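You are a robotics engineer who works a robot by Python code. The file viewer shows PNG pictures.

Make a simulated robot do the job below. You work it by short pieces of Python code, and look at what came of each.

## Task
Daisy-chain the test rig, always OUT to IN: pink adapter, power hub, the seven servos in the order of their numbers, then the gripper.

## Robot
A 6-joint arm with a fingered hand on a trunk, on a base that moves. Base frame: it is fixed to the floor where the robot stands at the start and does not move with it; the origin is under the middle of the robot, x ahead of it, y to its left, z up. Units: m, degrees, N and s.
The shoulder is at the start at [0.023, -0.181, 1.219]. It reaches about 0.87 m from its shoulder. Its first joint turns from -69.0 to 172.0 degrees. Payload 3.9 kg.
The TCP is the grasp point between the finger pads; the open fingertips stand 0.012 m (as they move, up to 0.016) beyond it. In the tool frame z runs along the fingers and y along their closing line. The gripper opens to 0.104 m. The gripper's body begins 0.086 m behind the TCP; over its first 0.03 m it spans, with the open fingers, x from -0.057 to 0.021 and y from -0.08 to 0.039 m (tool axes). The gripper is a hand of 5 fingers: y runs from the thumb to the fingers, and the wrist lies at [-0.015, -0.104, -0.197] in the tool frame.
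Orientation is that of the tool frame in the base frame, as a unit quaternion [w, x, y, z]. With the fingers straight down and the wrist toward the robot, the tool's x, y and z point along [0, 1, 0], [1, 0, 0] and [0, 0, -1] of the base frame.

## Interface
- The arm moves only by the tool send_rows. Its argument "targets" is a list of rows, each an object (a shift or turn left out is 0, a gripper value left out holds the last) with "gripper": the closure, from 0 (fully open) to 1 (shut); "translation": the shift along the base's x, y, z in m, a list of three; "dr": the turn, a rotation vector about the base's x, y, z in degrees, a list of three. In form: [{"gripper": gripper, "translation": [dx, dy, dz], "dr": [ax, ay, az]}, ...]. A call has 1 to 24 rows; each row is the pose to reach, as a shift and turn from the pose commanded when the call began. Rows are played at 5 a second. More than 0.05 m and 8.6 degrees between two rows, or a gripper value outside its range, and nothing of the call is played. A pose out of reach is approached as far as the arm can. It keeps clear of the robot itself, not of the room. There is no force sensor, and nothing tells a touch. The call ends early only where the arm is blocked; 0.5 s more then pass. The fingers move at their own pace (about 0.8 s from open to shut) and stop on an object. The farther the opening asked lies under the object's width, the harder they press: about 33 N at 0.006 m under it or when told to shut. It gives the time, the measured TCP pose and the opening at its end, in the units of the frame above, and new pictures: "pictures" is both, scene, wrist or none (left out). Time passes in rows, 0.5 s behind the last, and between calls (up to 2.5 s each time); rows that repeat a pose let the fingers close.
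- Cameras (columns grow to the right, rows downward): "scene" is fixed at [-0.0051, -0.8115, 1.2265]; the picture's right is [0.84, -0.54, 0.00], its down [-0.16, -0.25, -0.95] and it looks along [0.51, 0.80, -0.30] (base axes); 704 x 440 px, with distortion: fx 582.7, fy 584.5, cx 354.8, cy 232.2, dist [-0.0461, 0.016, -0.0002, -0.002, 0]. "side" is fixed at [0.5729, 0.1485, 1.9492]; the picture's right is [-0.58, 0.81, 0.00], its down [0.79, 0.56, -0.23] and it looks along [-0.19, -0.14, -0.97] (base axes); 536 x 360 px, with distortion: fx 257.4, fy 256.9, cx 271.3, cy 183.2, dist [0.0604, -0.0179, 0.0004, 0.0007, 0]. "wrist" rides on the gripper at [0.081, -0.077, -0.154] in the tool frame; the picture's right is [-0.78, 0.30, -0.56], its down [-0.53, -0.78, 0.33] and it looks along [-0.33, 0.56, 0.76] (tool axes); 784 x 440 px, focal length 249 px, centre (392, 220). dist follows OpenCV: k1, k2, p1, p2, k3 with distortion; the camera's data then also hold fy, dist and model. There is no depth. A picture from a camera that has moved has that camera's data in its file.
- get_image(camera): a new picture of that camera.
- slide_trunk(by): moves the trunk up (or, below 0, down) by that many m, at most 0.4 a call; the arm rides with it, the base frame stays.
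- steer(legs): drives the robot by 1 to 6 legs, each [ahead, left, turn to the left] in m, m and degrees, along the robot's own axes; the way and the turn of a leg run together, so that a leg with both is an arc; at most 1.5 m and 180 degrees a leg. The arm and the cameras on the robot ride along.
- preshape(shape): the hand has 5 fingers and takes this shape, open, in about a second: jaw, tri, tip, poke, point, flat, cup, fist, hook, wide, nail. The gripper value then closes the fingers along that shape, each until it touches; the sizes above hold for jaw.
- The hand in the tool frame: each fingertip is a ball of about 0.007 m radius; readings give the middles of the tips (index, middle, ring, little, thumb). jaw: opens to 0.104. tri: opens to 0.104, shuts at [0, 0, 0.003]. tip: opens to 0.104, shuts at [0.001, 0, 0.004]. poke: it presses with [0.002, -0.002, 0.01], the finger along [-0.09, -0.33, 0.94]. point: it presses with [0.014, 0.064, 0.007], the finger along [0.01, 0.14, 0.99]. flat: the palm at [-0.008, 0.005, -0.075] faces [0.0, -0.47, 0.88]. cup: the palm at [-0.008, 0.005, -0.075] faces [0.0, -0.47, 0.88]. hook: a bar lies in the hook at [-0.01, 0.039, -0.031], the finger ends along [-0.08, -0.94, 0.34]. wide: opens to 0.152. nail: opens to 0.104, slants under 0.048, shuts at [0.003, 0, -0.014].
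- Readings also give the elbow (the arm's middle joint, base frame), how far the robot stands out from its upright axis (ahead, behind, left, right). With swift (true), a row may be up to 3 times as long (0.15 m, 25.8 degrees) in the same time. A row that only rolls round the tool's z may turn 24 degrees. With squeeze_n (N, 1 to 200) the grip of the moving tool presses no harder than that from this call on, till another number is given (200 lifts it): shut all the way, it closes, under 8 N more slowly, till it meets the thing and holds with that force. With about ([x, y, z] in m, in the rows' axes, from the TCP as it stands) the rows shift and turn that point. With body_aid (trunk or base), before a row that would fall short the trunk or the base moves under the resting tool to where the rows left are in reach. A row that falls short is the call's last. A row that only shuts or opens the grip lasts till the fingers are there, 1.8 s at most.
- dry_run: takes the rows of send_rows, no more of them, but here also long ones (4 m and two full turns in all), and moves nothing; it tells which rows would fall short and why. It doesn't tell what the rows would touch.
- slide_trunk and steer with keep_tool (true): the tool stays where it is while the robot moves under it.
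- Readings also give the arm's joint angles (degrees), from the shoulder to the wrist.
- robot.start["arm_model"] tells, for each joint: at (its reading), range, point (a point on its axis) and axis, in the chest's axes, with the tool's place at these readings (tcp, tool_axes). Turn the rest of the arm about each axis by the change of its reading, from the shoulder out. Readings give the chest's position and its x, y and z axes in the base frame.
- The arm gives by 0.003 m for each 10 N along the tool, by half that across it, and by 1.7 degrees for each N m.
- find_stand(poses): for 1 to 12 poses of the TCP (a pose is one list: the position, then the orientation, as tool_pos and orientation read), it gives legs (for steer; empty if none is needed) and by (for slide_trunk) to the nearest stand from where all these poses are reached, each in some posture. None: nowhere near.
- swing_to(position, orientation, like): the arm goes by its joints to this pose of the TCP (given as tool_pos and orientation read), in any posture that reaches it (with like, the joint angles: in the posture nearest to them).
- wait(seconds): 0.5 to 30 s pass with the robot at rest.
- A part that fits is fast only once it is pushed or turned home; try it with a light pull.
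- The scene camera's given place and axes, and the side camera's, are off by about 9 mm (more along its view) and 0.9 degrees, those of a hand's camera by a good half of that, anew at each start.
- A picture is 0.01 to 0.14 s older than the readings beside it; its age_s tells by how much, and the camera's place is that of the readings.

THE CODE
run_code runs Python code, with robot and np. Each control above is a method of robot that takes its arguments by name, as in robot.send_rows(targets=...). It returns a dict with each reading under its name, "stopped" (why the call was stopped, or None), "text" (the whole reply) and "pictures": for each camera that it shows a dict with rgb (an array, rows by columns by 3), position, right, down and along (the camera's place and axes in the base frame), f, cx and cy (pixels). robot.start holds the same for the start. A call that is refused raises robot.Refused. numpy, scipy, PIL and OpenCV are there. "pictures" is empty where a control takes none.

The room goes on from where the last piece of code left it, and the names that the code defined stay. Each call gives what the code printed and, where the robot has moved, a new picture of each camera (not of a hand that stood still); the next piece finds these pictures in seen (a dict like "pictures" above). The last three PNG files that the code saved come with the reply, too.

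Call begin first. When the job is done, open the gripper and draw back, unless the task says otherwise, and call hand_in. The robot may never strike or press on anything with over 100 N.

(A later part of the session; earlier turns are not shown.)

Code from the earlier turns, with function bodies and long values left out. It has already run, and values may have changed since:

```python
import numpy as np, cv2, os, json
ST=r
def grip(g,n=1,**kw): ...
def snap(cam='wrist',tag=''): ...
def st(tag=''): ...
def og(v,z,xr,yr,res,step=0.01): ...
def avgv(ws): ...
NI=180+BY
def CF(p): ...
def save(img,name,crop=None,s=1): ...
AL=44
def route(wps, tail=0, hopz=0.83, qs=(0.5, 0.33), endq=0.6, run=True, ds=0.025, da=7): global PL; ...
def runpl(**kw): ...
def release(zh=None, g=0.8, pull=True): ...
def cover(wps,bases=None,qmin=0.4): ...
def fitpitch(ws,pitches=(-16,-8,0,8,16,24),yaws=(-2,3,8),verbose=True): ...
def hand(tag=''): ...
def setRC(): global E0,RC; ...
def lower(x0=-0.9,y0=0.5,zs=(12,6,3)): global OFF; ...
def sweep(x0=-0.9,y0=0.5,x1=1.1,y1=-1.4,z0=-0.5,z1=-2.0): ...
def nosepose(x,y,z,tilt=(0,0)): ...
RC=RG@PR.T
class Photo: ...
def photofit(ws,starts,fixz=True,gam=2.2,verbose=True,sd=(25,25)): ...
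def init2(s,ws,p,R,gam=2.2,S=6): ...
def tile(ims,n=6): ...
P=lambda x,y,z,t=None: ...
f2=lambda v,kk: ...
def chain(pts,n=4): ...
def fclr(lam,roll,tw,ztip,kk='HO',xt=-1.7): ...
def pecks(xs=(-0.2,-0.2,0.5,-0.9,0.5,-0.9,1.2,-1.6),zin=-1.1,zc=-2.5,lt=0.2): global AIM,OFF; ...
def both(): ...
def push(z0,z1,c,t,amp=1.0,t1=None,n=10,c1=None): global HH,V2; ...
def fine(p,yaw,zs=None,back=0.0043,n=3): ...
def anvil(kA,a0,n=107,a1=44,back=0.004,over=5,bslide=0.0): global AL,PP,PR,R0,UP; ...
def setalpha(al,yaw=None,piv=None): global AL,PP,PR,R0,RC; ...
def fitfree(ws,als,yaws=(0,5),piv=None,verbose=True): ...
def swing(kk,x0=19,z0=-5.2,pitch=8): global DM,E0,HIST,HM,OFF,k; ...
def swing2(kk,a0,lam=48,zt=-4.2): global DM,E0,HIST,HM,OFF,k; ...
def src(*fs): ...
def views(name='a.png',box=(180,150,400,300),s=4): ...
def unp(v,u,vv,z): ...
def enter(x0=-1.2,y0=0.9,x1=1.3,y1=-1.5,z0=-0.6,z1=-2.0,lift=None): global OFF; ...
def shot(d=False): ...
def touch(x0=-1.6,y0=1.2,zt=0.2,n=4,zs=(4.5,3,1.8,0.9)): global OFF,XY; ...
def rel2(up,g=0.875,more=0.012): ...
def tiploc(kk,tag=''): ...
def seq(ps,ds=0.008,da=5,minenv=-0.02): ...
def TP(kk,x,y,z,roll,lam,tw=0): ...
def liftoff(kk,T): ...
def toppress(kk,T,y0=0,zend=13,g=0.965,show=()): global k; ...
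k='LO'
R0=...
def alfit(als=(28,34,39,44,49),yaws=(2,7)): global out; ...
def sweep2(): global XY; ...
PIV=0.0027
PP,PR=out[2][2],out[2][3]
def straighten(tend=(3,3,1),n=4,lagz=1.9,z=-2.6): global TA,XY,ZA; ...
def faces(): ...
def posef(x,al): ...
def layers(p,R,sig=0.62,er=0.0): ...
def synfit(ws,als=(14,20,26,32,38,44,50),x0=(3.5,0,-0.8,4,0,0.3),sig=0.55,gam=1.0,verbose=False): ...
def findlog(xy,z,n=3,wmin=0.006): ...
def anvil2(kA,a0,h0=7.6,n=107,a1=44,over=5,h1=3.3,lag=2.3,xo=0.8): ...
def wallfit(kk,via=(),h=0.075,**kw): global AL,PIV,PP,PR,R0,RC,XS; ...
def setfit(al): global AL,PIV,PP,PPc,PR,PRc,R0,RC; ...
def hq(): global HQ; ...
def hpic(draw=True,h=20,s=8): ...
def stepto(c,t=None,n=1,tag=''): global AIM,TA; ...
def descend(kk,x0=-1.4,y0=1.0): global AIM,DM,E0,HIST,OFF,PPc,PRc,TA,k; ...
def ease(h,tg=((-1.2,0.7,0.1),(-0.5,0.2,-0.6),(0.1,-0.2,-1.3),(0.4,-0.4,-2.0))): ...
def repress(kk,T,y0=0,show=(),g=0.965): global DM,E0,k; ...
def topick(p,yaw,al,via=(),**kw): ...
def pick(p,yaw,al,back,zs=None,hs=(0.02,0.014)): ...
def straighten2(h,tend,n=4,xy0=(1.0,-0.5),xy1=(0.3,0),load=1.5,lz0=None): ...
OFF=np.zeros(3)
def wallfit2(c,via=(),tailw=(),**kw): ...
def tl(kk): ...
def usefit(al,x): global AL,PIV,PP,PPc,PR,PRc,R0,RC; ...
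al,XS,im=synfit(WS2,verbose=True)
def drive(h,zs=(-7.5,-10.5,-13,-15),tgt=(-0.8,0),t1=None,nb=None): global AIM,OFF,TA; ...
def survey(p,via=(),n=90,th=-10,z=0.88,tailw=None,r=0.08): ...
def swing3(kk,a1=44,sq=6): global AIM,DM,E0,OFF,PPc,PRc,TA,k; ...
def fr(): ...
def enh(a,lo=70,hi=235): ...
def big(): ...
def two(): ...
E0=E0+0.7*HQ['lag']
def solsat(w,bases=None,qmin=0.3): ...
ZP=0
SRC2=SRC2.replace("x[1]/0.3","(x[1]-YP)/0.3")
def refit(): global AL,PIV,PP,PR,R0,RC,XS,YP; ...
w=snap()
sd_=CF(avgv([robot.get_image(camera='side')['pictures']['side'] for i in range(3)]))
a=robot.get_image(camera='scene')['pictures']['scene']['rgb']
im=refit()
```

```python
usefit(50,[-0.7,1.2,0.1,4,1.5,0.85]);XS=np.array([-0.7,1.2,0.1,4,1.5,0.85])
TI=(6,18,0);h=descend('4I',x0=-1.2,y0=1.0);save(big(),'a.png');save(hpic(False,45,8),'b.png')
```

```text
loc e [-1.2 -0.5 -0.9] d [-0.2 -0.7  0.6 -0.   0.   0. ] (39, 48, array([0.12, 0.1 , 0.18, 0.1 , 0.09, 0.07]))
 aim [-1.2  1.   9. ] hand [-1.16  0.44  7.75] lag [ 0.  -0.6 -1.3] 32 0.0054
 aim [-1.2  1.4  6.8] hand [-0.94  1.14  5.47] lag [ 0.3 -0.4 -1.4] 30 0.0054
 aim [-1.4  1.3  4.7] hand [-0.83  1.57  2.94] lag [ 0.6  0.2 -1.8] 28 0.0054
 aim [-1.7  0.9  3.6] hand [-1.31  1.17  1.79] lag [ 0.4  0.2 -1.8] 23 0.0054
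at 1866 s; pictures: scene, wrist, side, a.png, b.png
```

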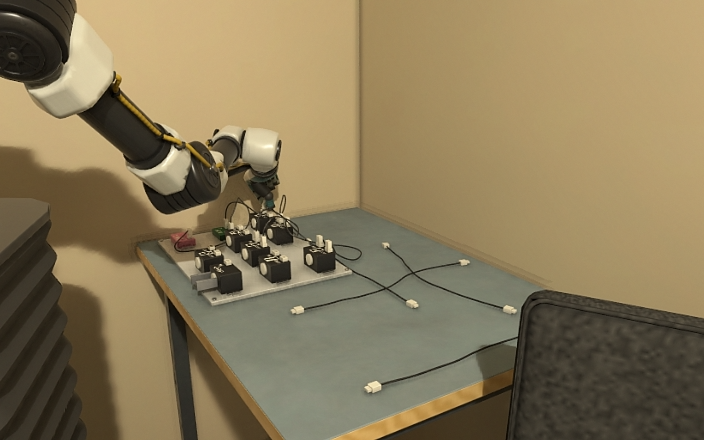

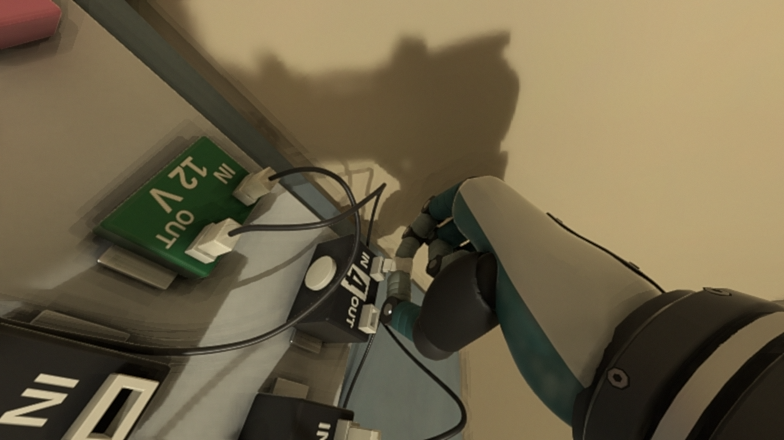

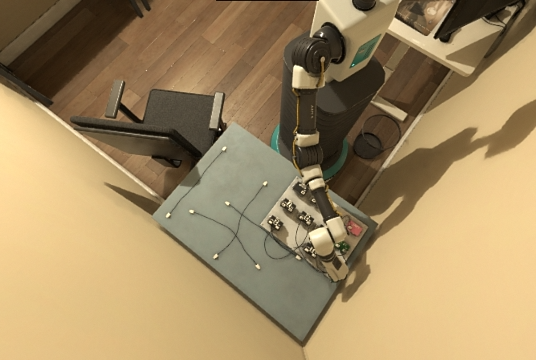

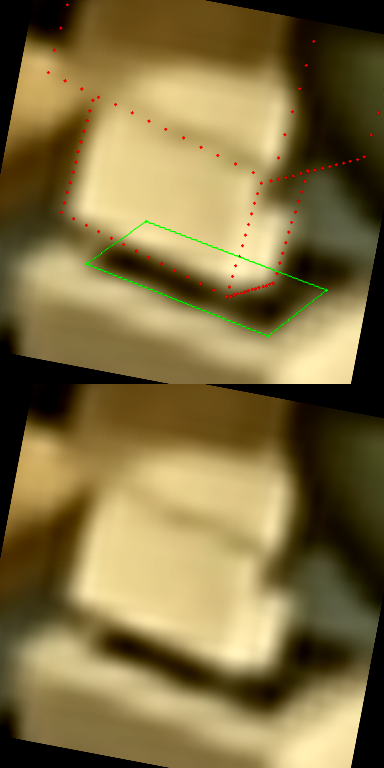

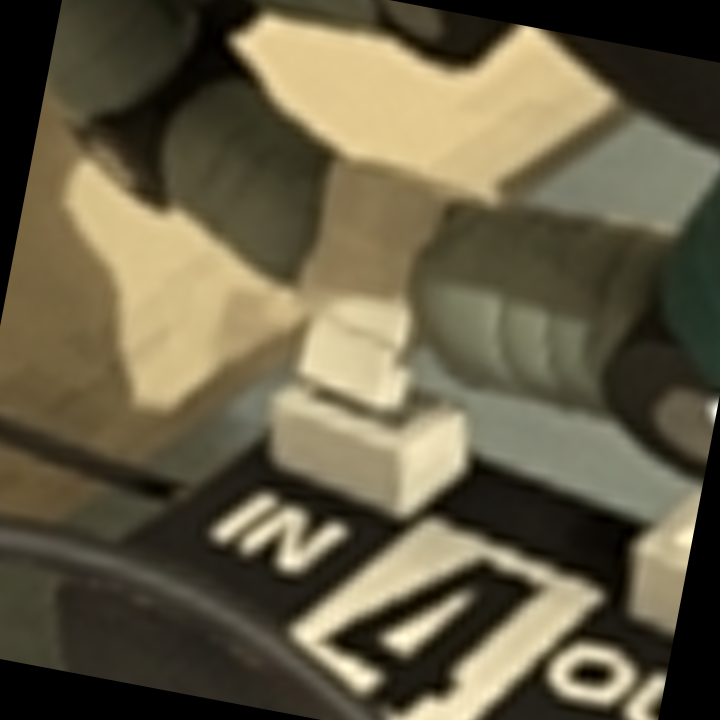

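```python
def ease2(h,tg=((-1.1,0.9,0.2),(-0.9,0.4,-0.5),(-0.6,-0.1,-0.9),(-0.4,-0.3,-1.3))):
    ims=[];lag=h-AIM
    for c in tg:
        c=np.array(c);a=c-lag;h=stepto(a);l2=h-AIM;lag[:2]=0.6*lag[:2]+0.4*l2[:2];lag[2]=lag[2] if c[2]<0 else 0.5*(lag[2]+min(l2[2],lag[2]+0.5));ims.append(big())
    return h,np.hstack(ims)
def enh(a,lo=None,hi=None):
    g=a.mean(2);m=g>0;lo=np.percentile(g[m],3)*0.8 if lo is None else lo;hi=np.percentile(a.max(2),99.5) if hi is None else hi
    return np.clip((a.astype(float)-lo)/(hi-lo)*255,0,255).astype(np.uint8)
h,im=ease2(h);save(im,'a.png')
```

```text
aim [-1.5  0.6  2. ] hand [-1.8   0.78  0.2 ] lag [-0.3  0.1 -1.8] 21 0.0054
 aim [-1.   0.2  1.3] hand [-1.2   0.68 -1.05] lag [-0.2  0.5 -2.4] 19 0.0055
 aim [-0.6 -0.5  0.9] hand [-0.34 -0.23 -0.54] lag [ 0.3  0.2 -1.5] 21 0.0055
 aim [-0.5 -0.6  0.5] hand [-0.28 -0.15 -0.53] lag [ 0.3  0.4 -1.1] 20 0.0055
at 1868 s; pictures: scene, wrist, side, a.png
```

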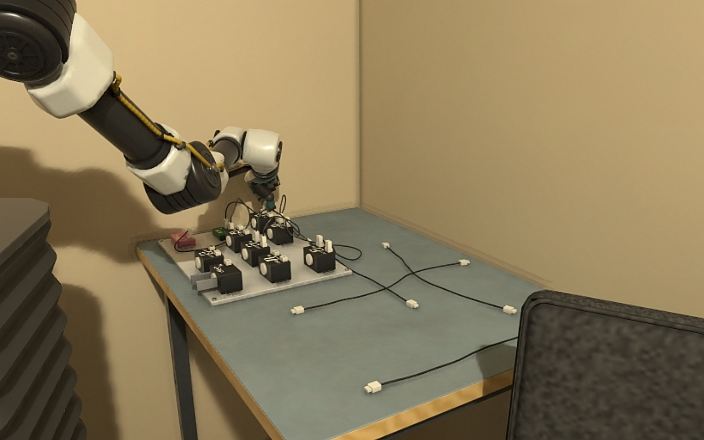

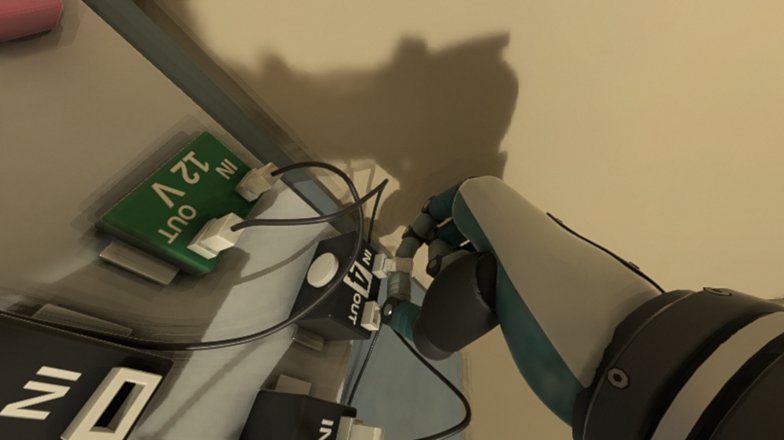

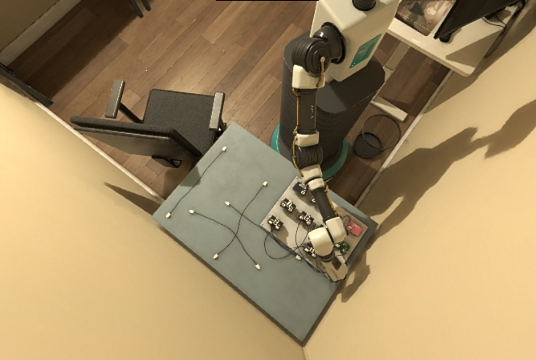

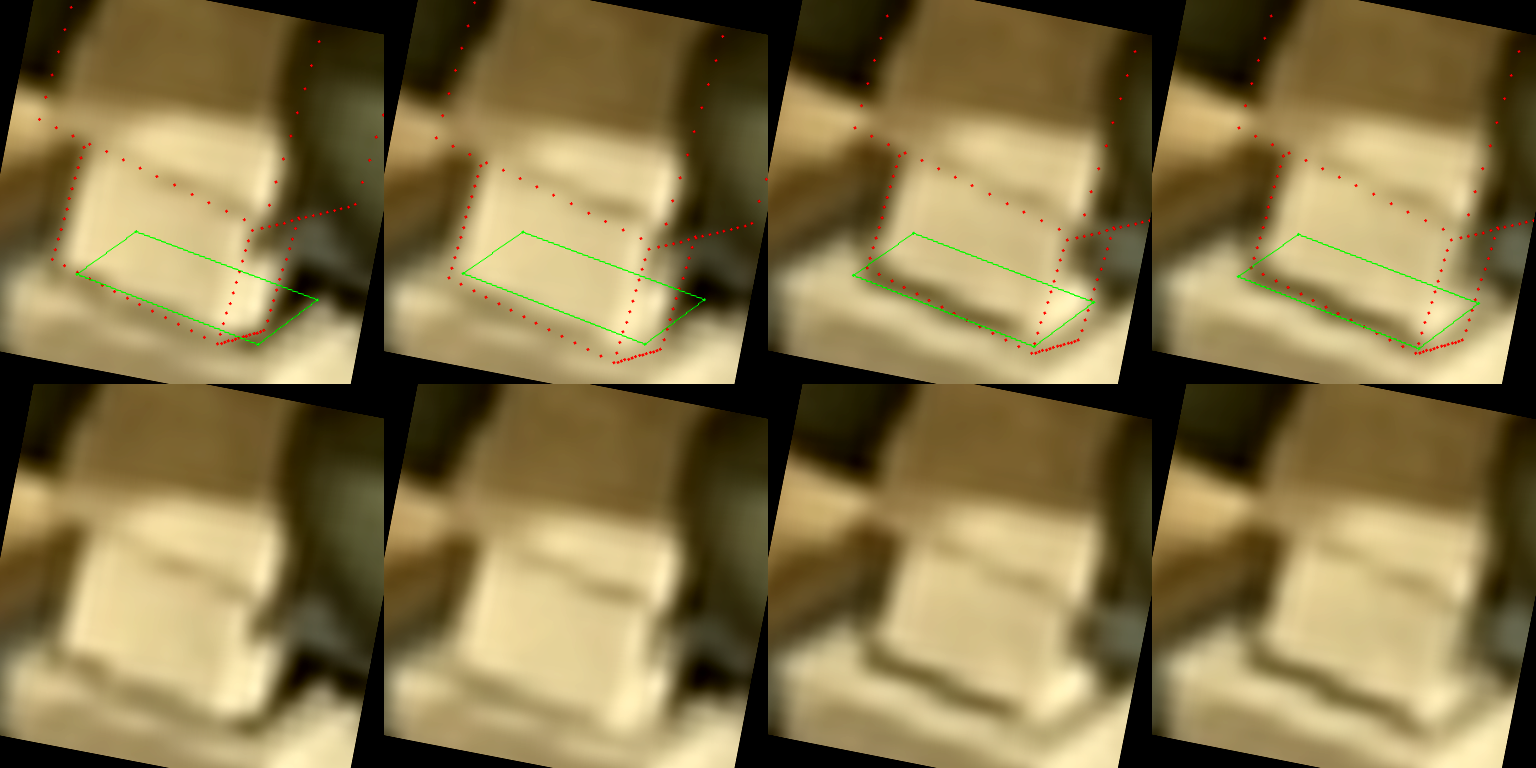

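```python
ims=[]
h=stepto(AIM+[-0.9,0.6,-0.4],(6,17,0),n=1);ims.append(big())
h=stepto(AIM+[-0.4,0,-1.0],(5,13,0),n=2);ims.append(big())
h=stepto(AIM+np.r_[0.6*(np.array([-1.1,0.3])-h[:2]),-0.7],(3.5,8,0),n=3);ims.append(big())
h=stepto(AIM+np.r_[0.6*(np.array([-1.0,0.3])-h[:2]),-0.7],(2.5,3,0),n=3);ims.append(big())
save(np.hstack(ims),'a.png');save(np.hstack([f2(HQ['v'],'4I'),f2(HQ['v'],'4O')]),'b.png')
```

```text
aim [-1.4 -0.   0.1] hand [-0.61 -0.06 -0.4 ] lag [ 0.8 -0.1 -0.5] 20 0.0054
 aim [-1.8 -0.  -0.9] hand [-0.7   0.14 -0.38] lag [1.1 0.1 0.5] 24 0.0055
 aim [-2.1  0.1 -1.6] hand [-0.99  0.13 -0.56] lag [1.1 0.  1.1] 18 0.0055
 aim [-2.1  0.2 -2.3] hand [-0.97  0.07 -1.13] lag [ 1.1 -0.1  1.2] 18 0.0055
at 1871 s; pictures: scene, wrist, side, a.png, b.png
```

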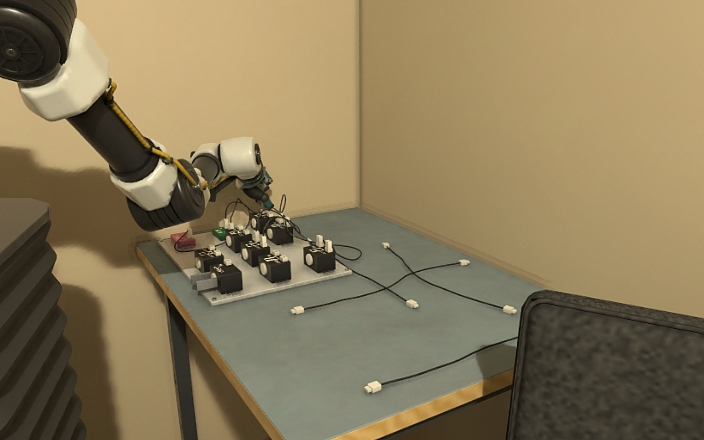

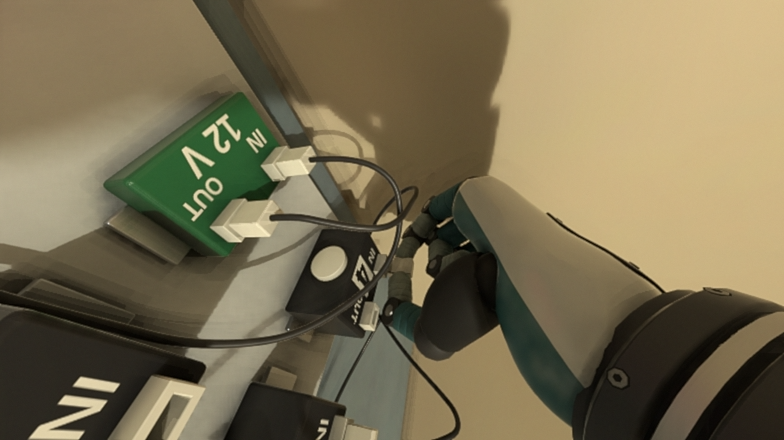

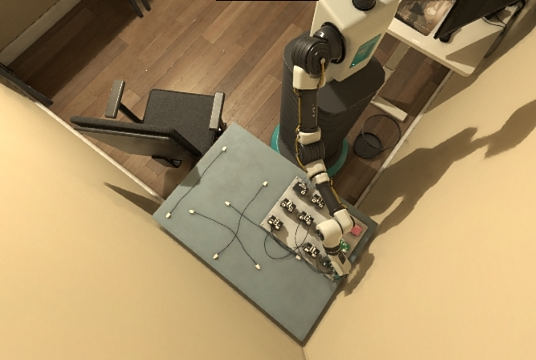

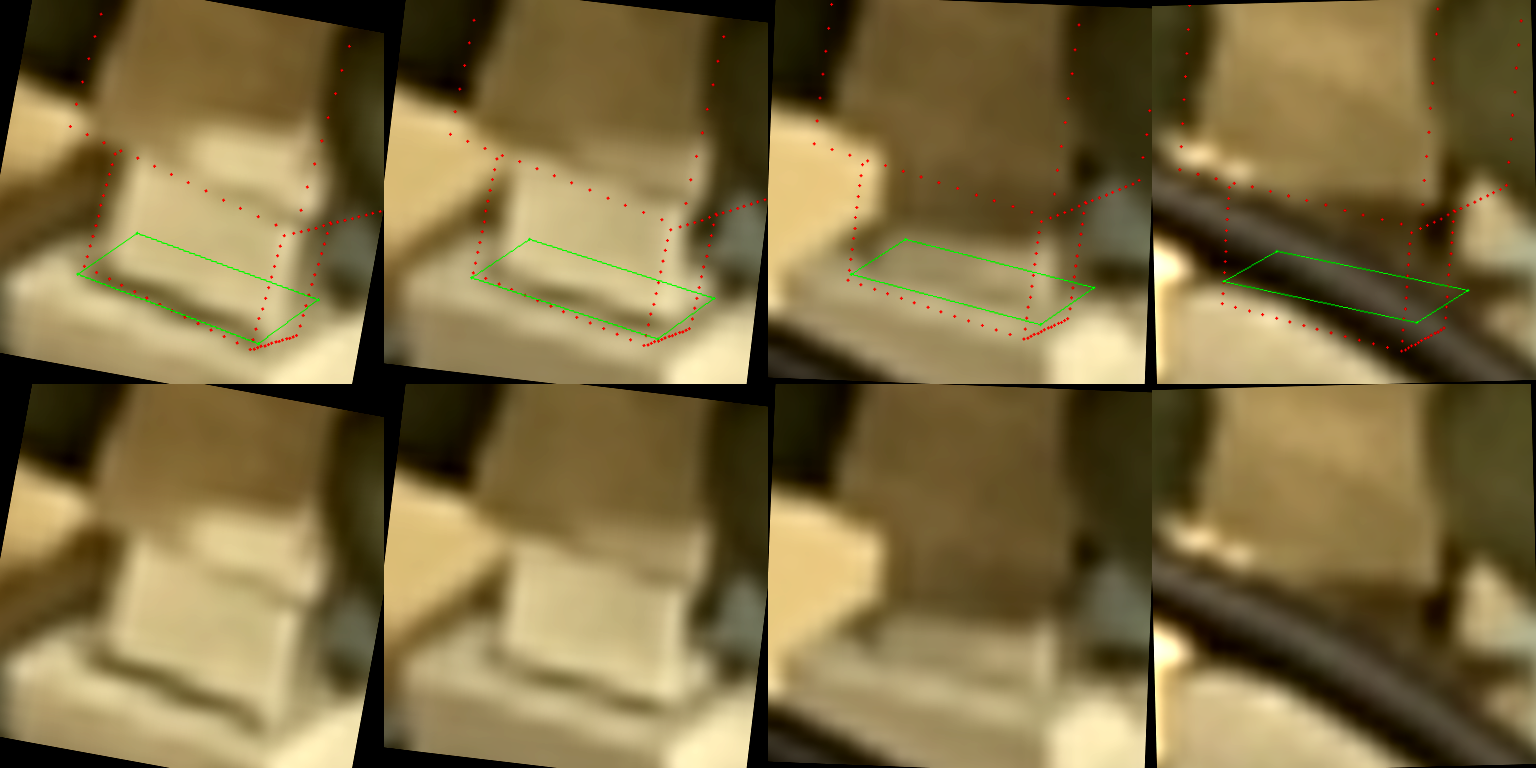

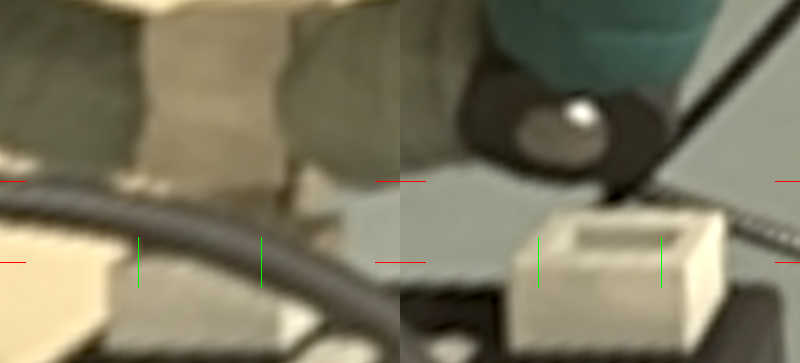

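```python
ims=[]
def nudge2(h,tg,g=0.8,t=None,n=1):
    h=stepto(AIM+g*(np.array(tg)-h),t,n=n);ims.append(big());return h
h=stepto(AIM+[0.3,0.5,5.0],(5,15,0),n=4)
h=nudge2(h,(-1.4,0.9,1.0),g=1);h=nudge2(h,(-1.3,0.8,0.1));h=nudge2(h,(-1.3,0.7,-0.9));h=nudge2(h,(-1.5,0.7,-1.9))
save(np.hstack(ims),'a.png')
```

```text
aim [-1.8  0.7  2.7] hand [-1.86  0.03 -0.09] lag [-0.1 -0.7 -2.8] 23 0.0056
 aim [-1.3  1.6  3.8] hand [-2.    0.86  2.6 ] lag [-0.7 -0.7 -1.2] 29 0.0056
 aim [-0.8  1.5  1.8] hand [-1.01  0.73  1.  ] lag [-0.2 -0.8 -0.8] 28 0.0053
 aim [-1.   1.5  0.3] hand [-0.95  0.7  -0.08] lag [ 0.  -0.8 -0.4] 26 0.0054
 aim [-1.4  1.5 -1.2] hand [-0.63  0.77 -0.39] lag [ 0.8 -0.8  0.8] 26 0.0057
at 1875 s; pictures: scene, wrist, side, a.png
```

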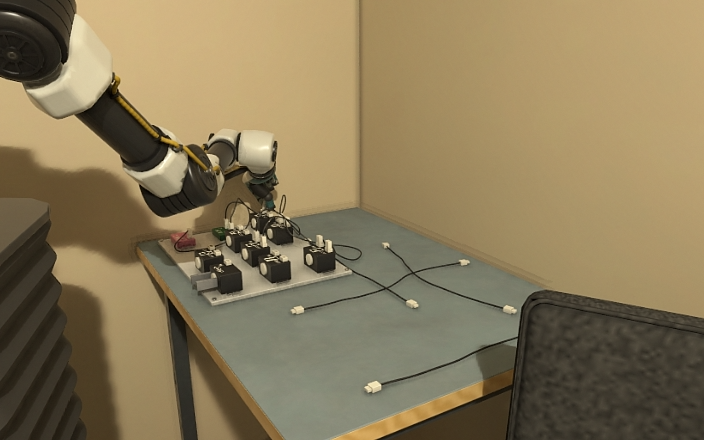

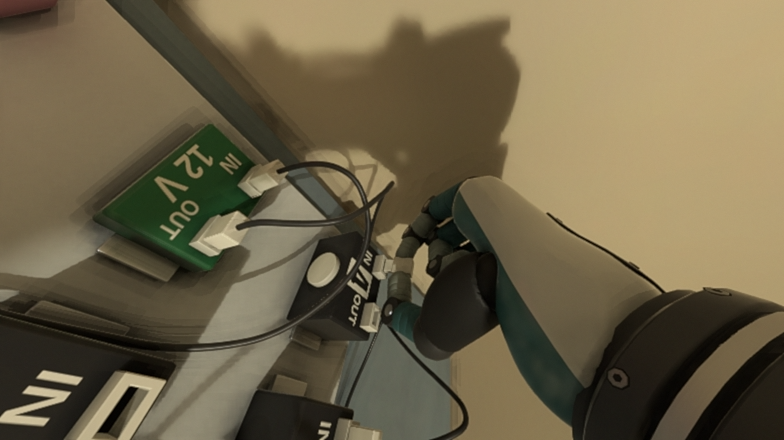

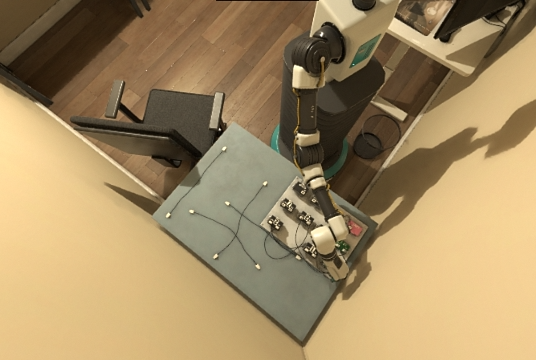

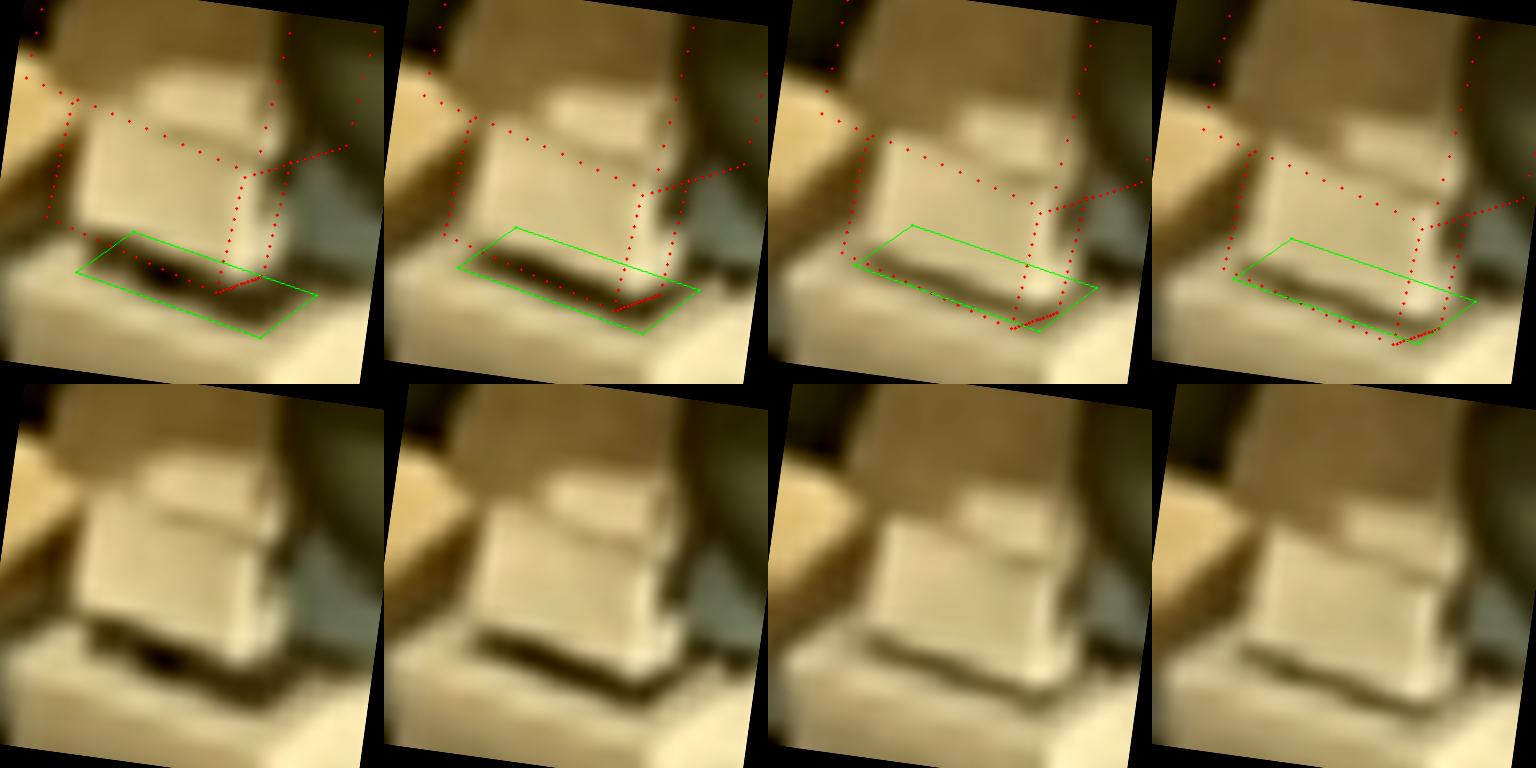

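```python
ims=[]
h=stepto(AIM+[-0.7,-0.4,0.7],(6,16,0),n=1);ims.append(big())
h=stepto(AIM+[-0.4,-0.5,-0.2],n=1);ims.append(big())
h=stepto(AIM+[0,-0.3,-0.5],n=1);ims.append(big())
h=stepto(AIM+[0.2,0,-0.5],(5,13,0),n=2);ims.append(big())
save(np.hstack(ims),'a.png')
```

```text
aim [-2.1  1.1 -0.5] hand [-1.06  0.83 -0.5 ] lag [ 1.1 -0.3  0.1] 22 0.0057
 aim [-2.5  0.6 -0.7] hand [-1.66  0.63 -0.46] lag [0.9 0.  0.3] 24 0.0056
 aim [-2.5  0.3 -1.2] hand [-1.39  0.59 -0.79] lag [1.1 0.3 0.4] 23 0.0056
 aim [-2.3  0.3 -1.7] hand [-1.17  0.57 -1.05] lag [1.2 0.2 0.7] 21 0.0056
at 1877 s; pictures: scene, wrist, side, a.png
```

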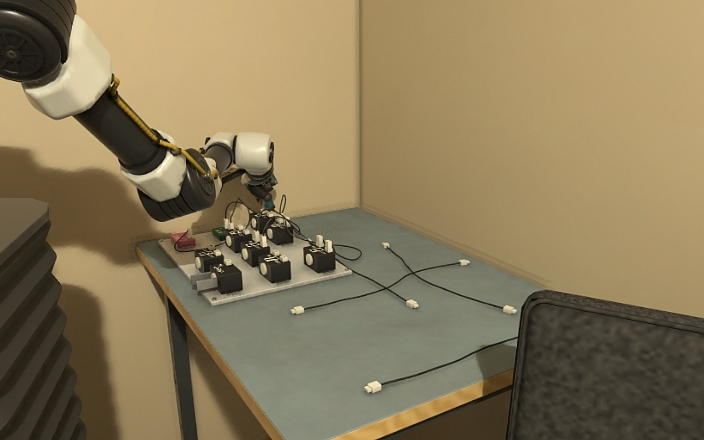

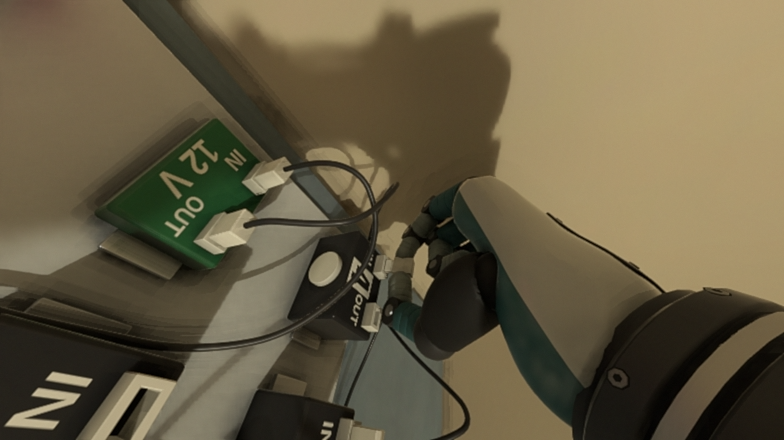

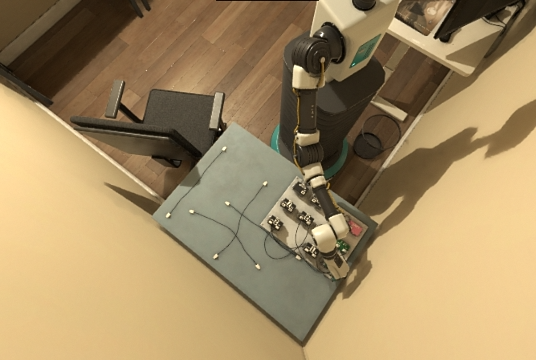

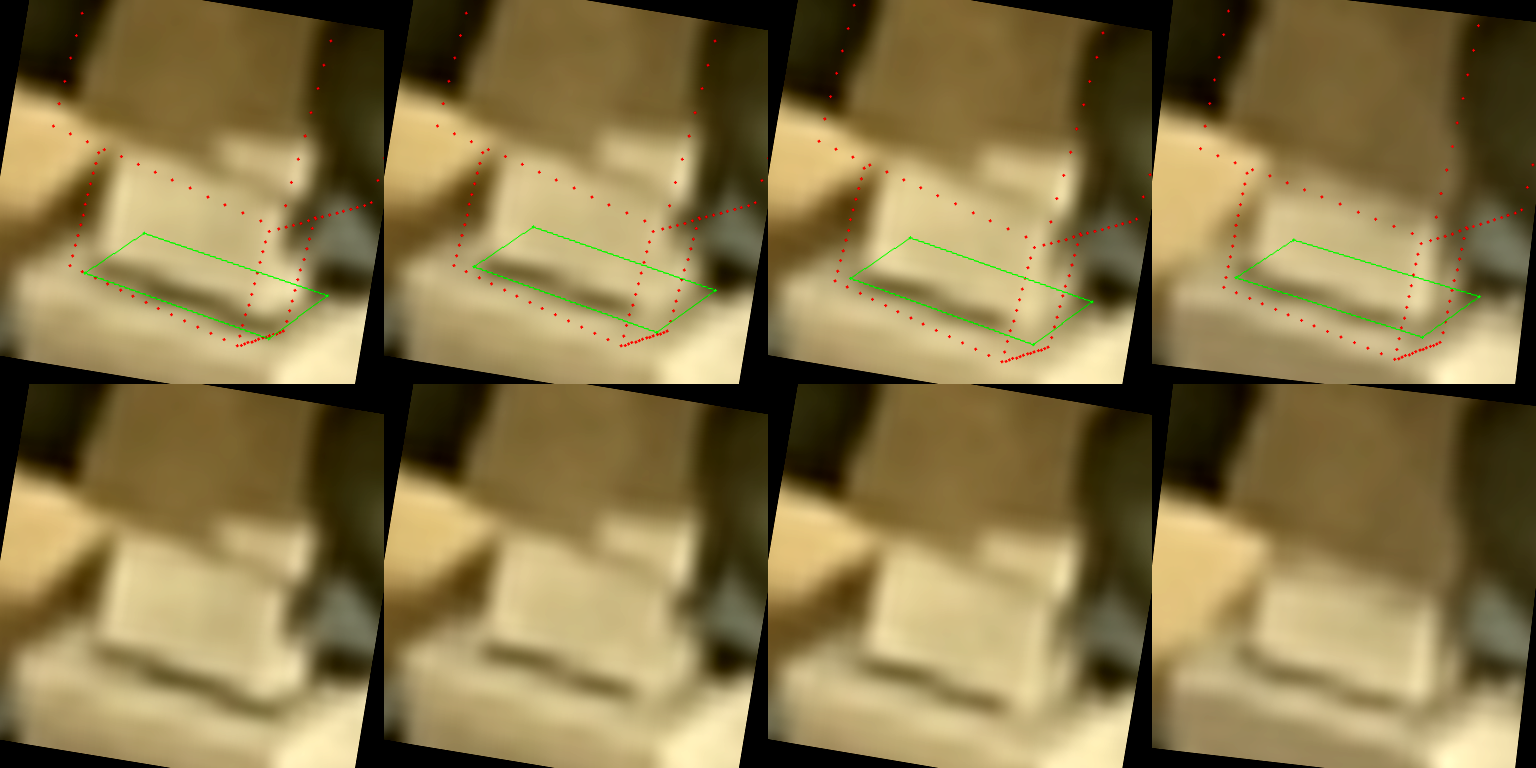

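```python
ims=[]
for t_,dz in (((4.5,10,0),-0.8),((4,7,0),-0.8),((3.5,4,0),-0.8)):
    h=stepto(AIM+np.r_[0.6*(np.array([-1.6,0.5])-h[:2]),dz],t_,n=3);ims.append(big())
save(np.hstack(ims),'a.png');save(np.hstack([f2(HQ['v'],'4I'),f2(HQ['v'],'4O')]),'b.png')
```

```text
aim [-2.6  0.3 -2.5] hand [-1.03  0.62 -1.03] lag [1.6 0.4 1.5] 23 0.0057
 aim [-2.9  0.2 -3.3] hand [-1.31  0.24 -1.37] lag [1.6 0.  2. ] 21 0.0057
 aim [-3.1  0.3 -4.1] hand [-1.34  0.28 -1.94] lag [ 1.8 -0.1  2.2] 17 0.006
at 1880 s; pictures: scene, wrist, side, a.png, b.png
```

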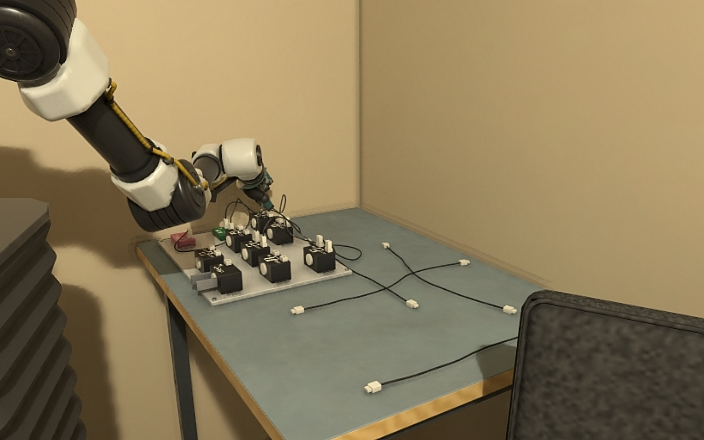

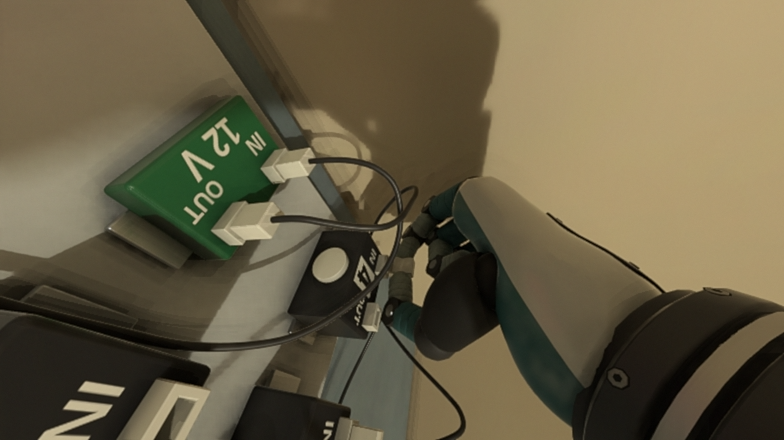

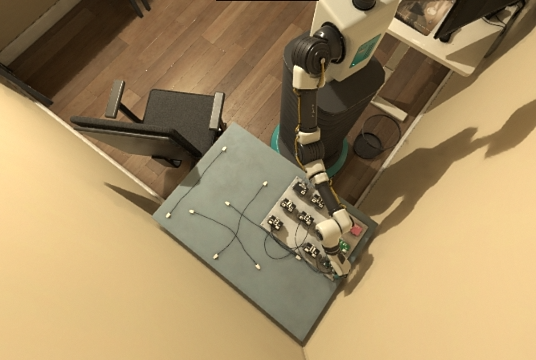

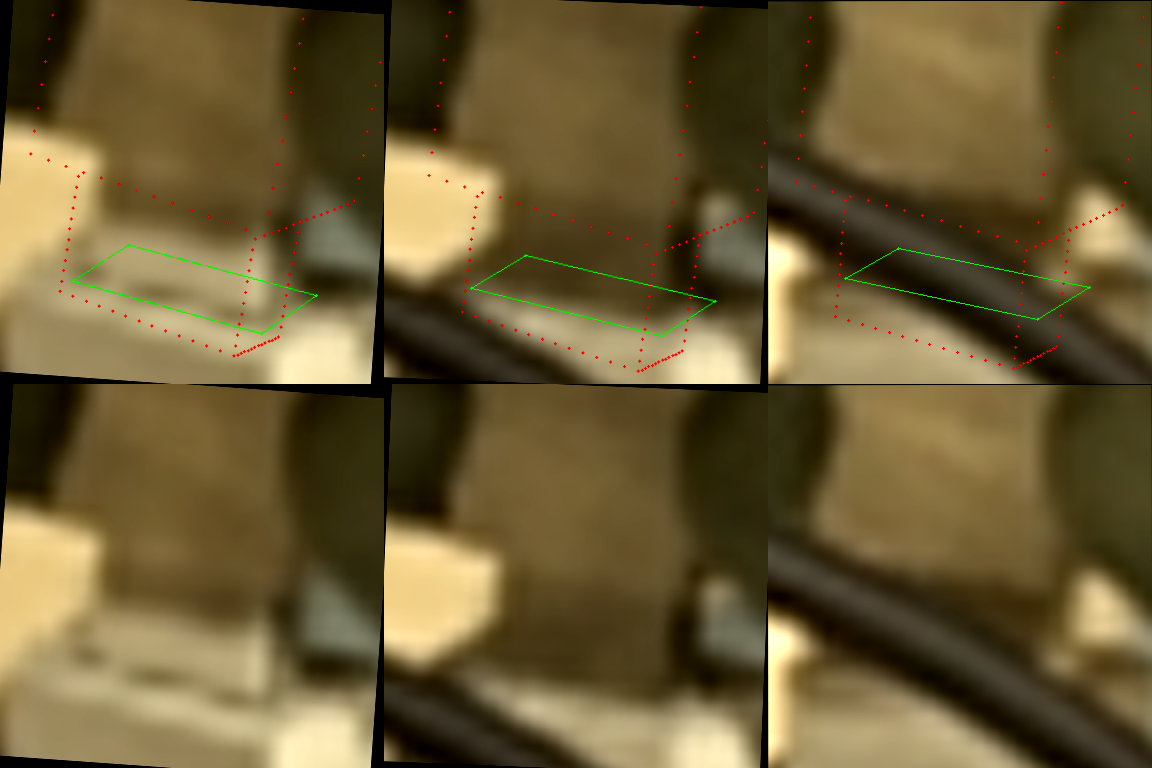

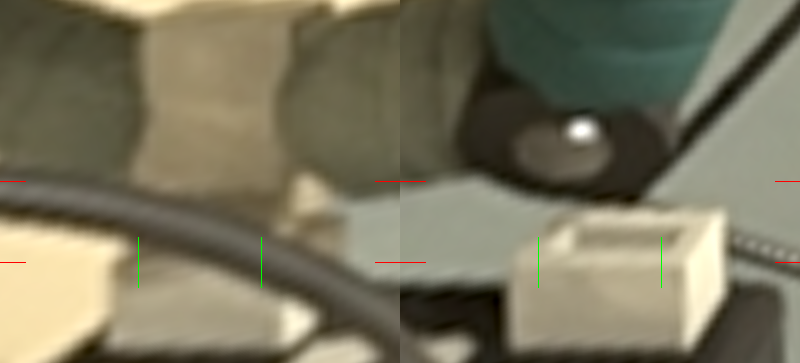

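```python
def drive(h,zs=(-7.5,-10.5,-13,-15),tgt=(-0.8,0),t1=None,nb=None,sq=16):
    global AIM,TA,OFF
    grip(1.0,2,squeeze_n=sq);OFF=np.zeros(3);ims=[];ims2=[];t1=TA if t1 is None else t1
    for z in zs:
        c=AIM[:2]+0.9*np.clip(np.array(tgt)-h[:2],-1.5,1.5)
        ims.append(push(AIM[2],z,AIM[:2],TA,amp=1.1,t1=t1,c1=c,n=10)[:,40:380]);AIM=np.r_[c,z];TA=t1;h=HH
        if nb: ims2.append(f2(V2,nb)[:,40:380])
    return h,(np.vstack([np.hstack(ims),np.hstack(ims2)]) if nb else np.hstack(ims))
h,im=drive(h,zs=(-6.5,-9),tgt=(-1.7,0.3),t1=(3,1.5,0),nb='4O');save(im,'a.png')
```

```text
push -6.5 lag [ 2.1 -0.1  3.4] hand [-1.33  0.26 -3.11] (17, 25) [0.25 0.15 0.23] 0.0061
push -9.0 lag [2.  0.  5.1] hand [-1.72  0.44 -3.93] (17, 25) [0.21 0.15 0.21] 0.0061
at 1885 s; pictures: scene, wrist, side, a.png
```

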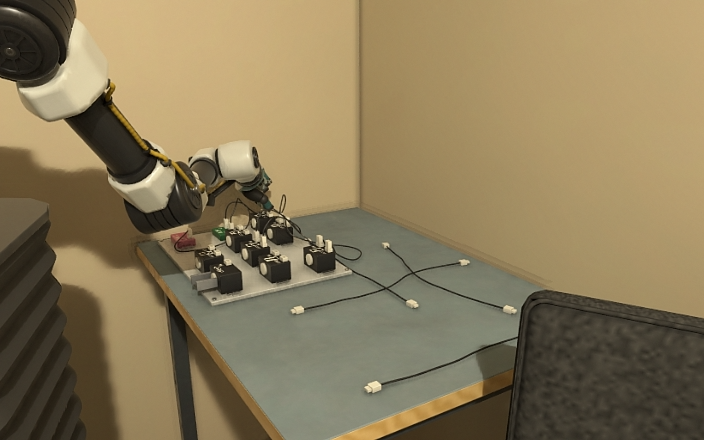

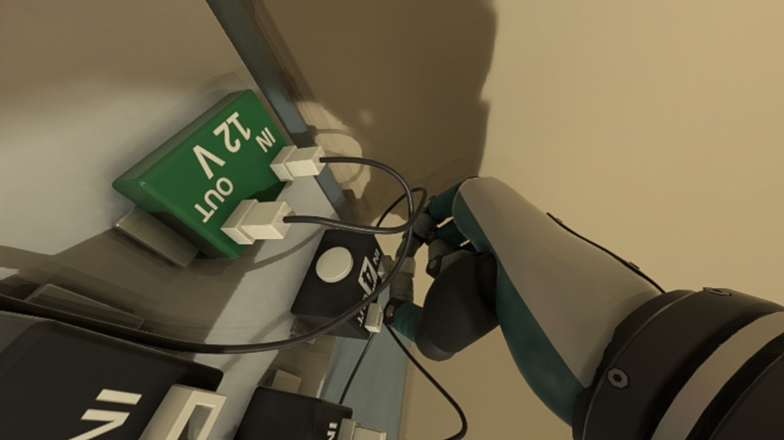

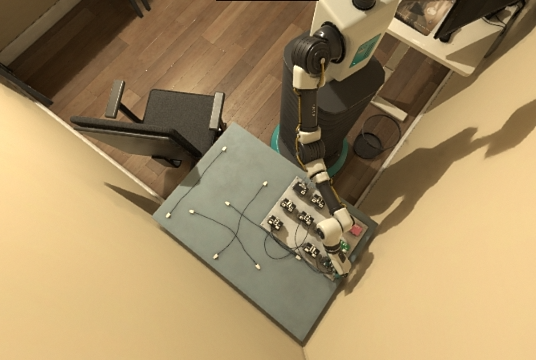

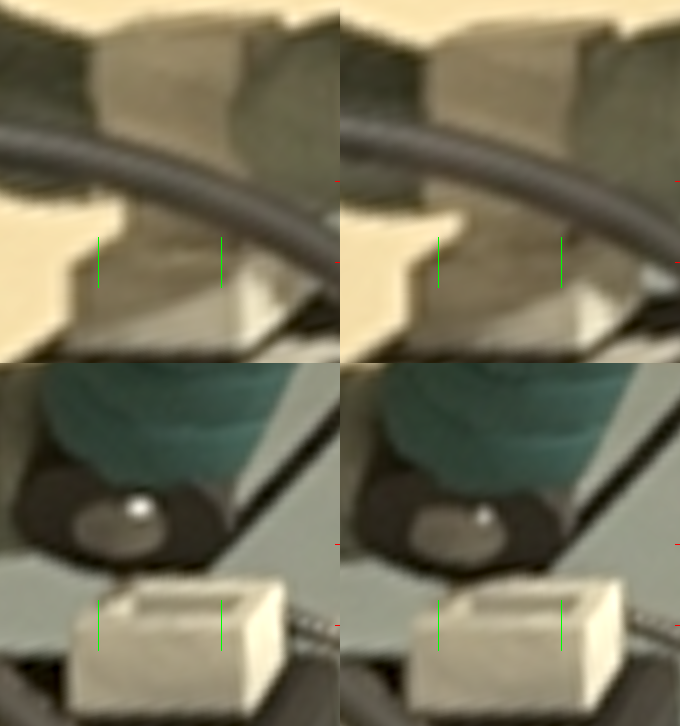

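```python
h,im=drive(h,zs=(-10.5,-12),tgt=(-1.2,0.1),t1=(2,2,0),nb='4O');save(im,'a.png')
```

```text
push -10.5 lag [1.6 0.2 6. ] hand [-1.64  0.37 -4.59] (16, 24) [0.25 0.17 0.22] 0.0061
push -12.0 lag [1.5 0.4 7.3] hand [-1.42  0.33 -4.82] (18, 25) [0.23 0.15 0.22] 0.0066
at 1890 s; pictures: scene, wrist, side, a.png
```

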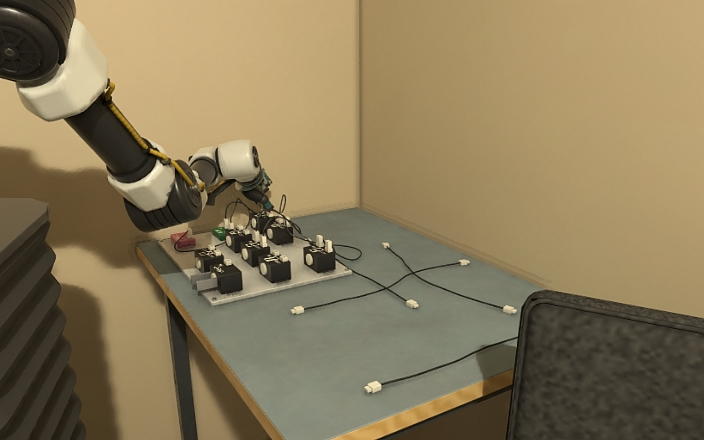

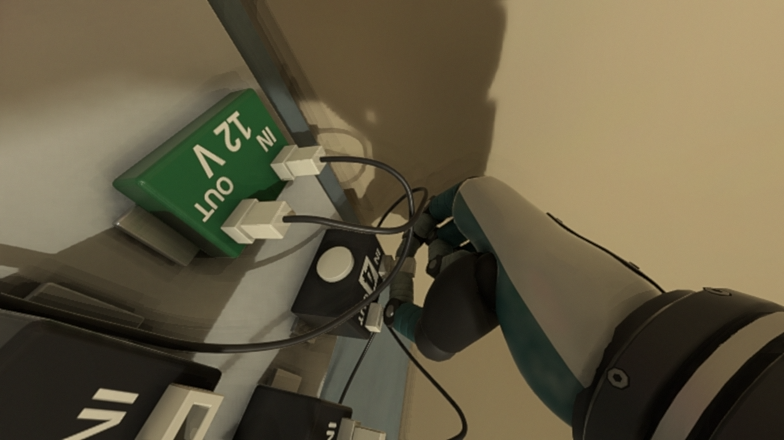

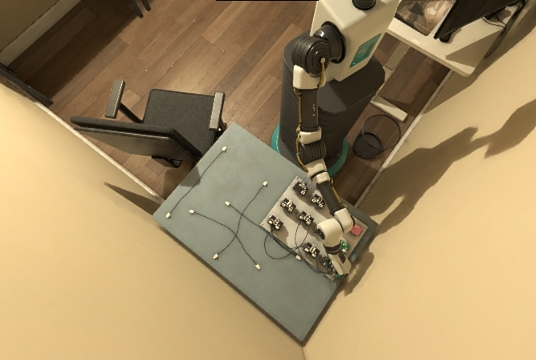

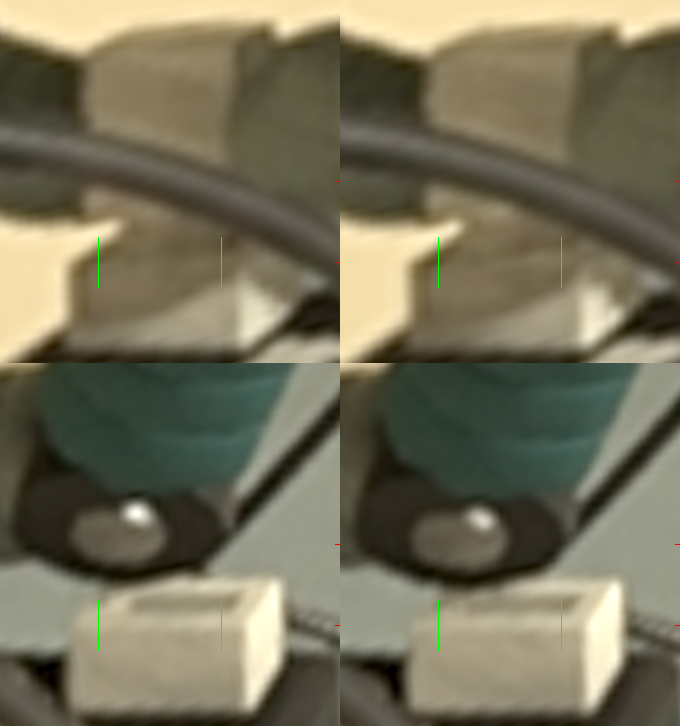

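```python
rel2(0.0065,g=0.86,more=0.017);h=hq();a=f2(HQ['v'],k)
T=(2,32,0);seq([TP(k,-0.5,0.5,27,*T)],ds=0.004,da=3);hq();print(HQ['lag'],HQ['info']);E0=E0+0.7*HQ['lag'];save(np.hstack([a,f2(HQ['v'],k),hpic(False,40,9)[:363,:]]) if False else np.hstack([a,f2(HQ['v'],k)]),'a.png');save(hpic(False,40,9),'b.png')
```

```text
[ 0.8295 -0.0677 -1.2324] (26, 36, array([0.14, 0.14, 0.25, 0.07, 0.07, 0.1 ]))
at 1893 s; pictures: scene, wrist, side, a.png, b.png
```

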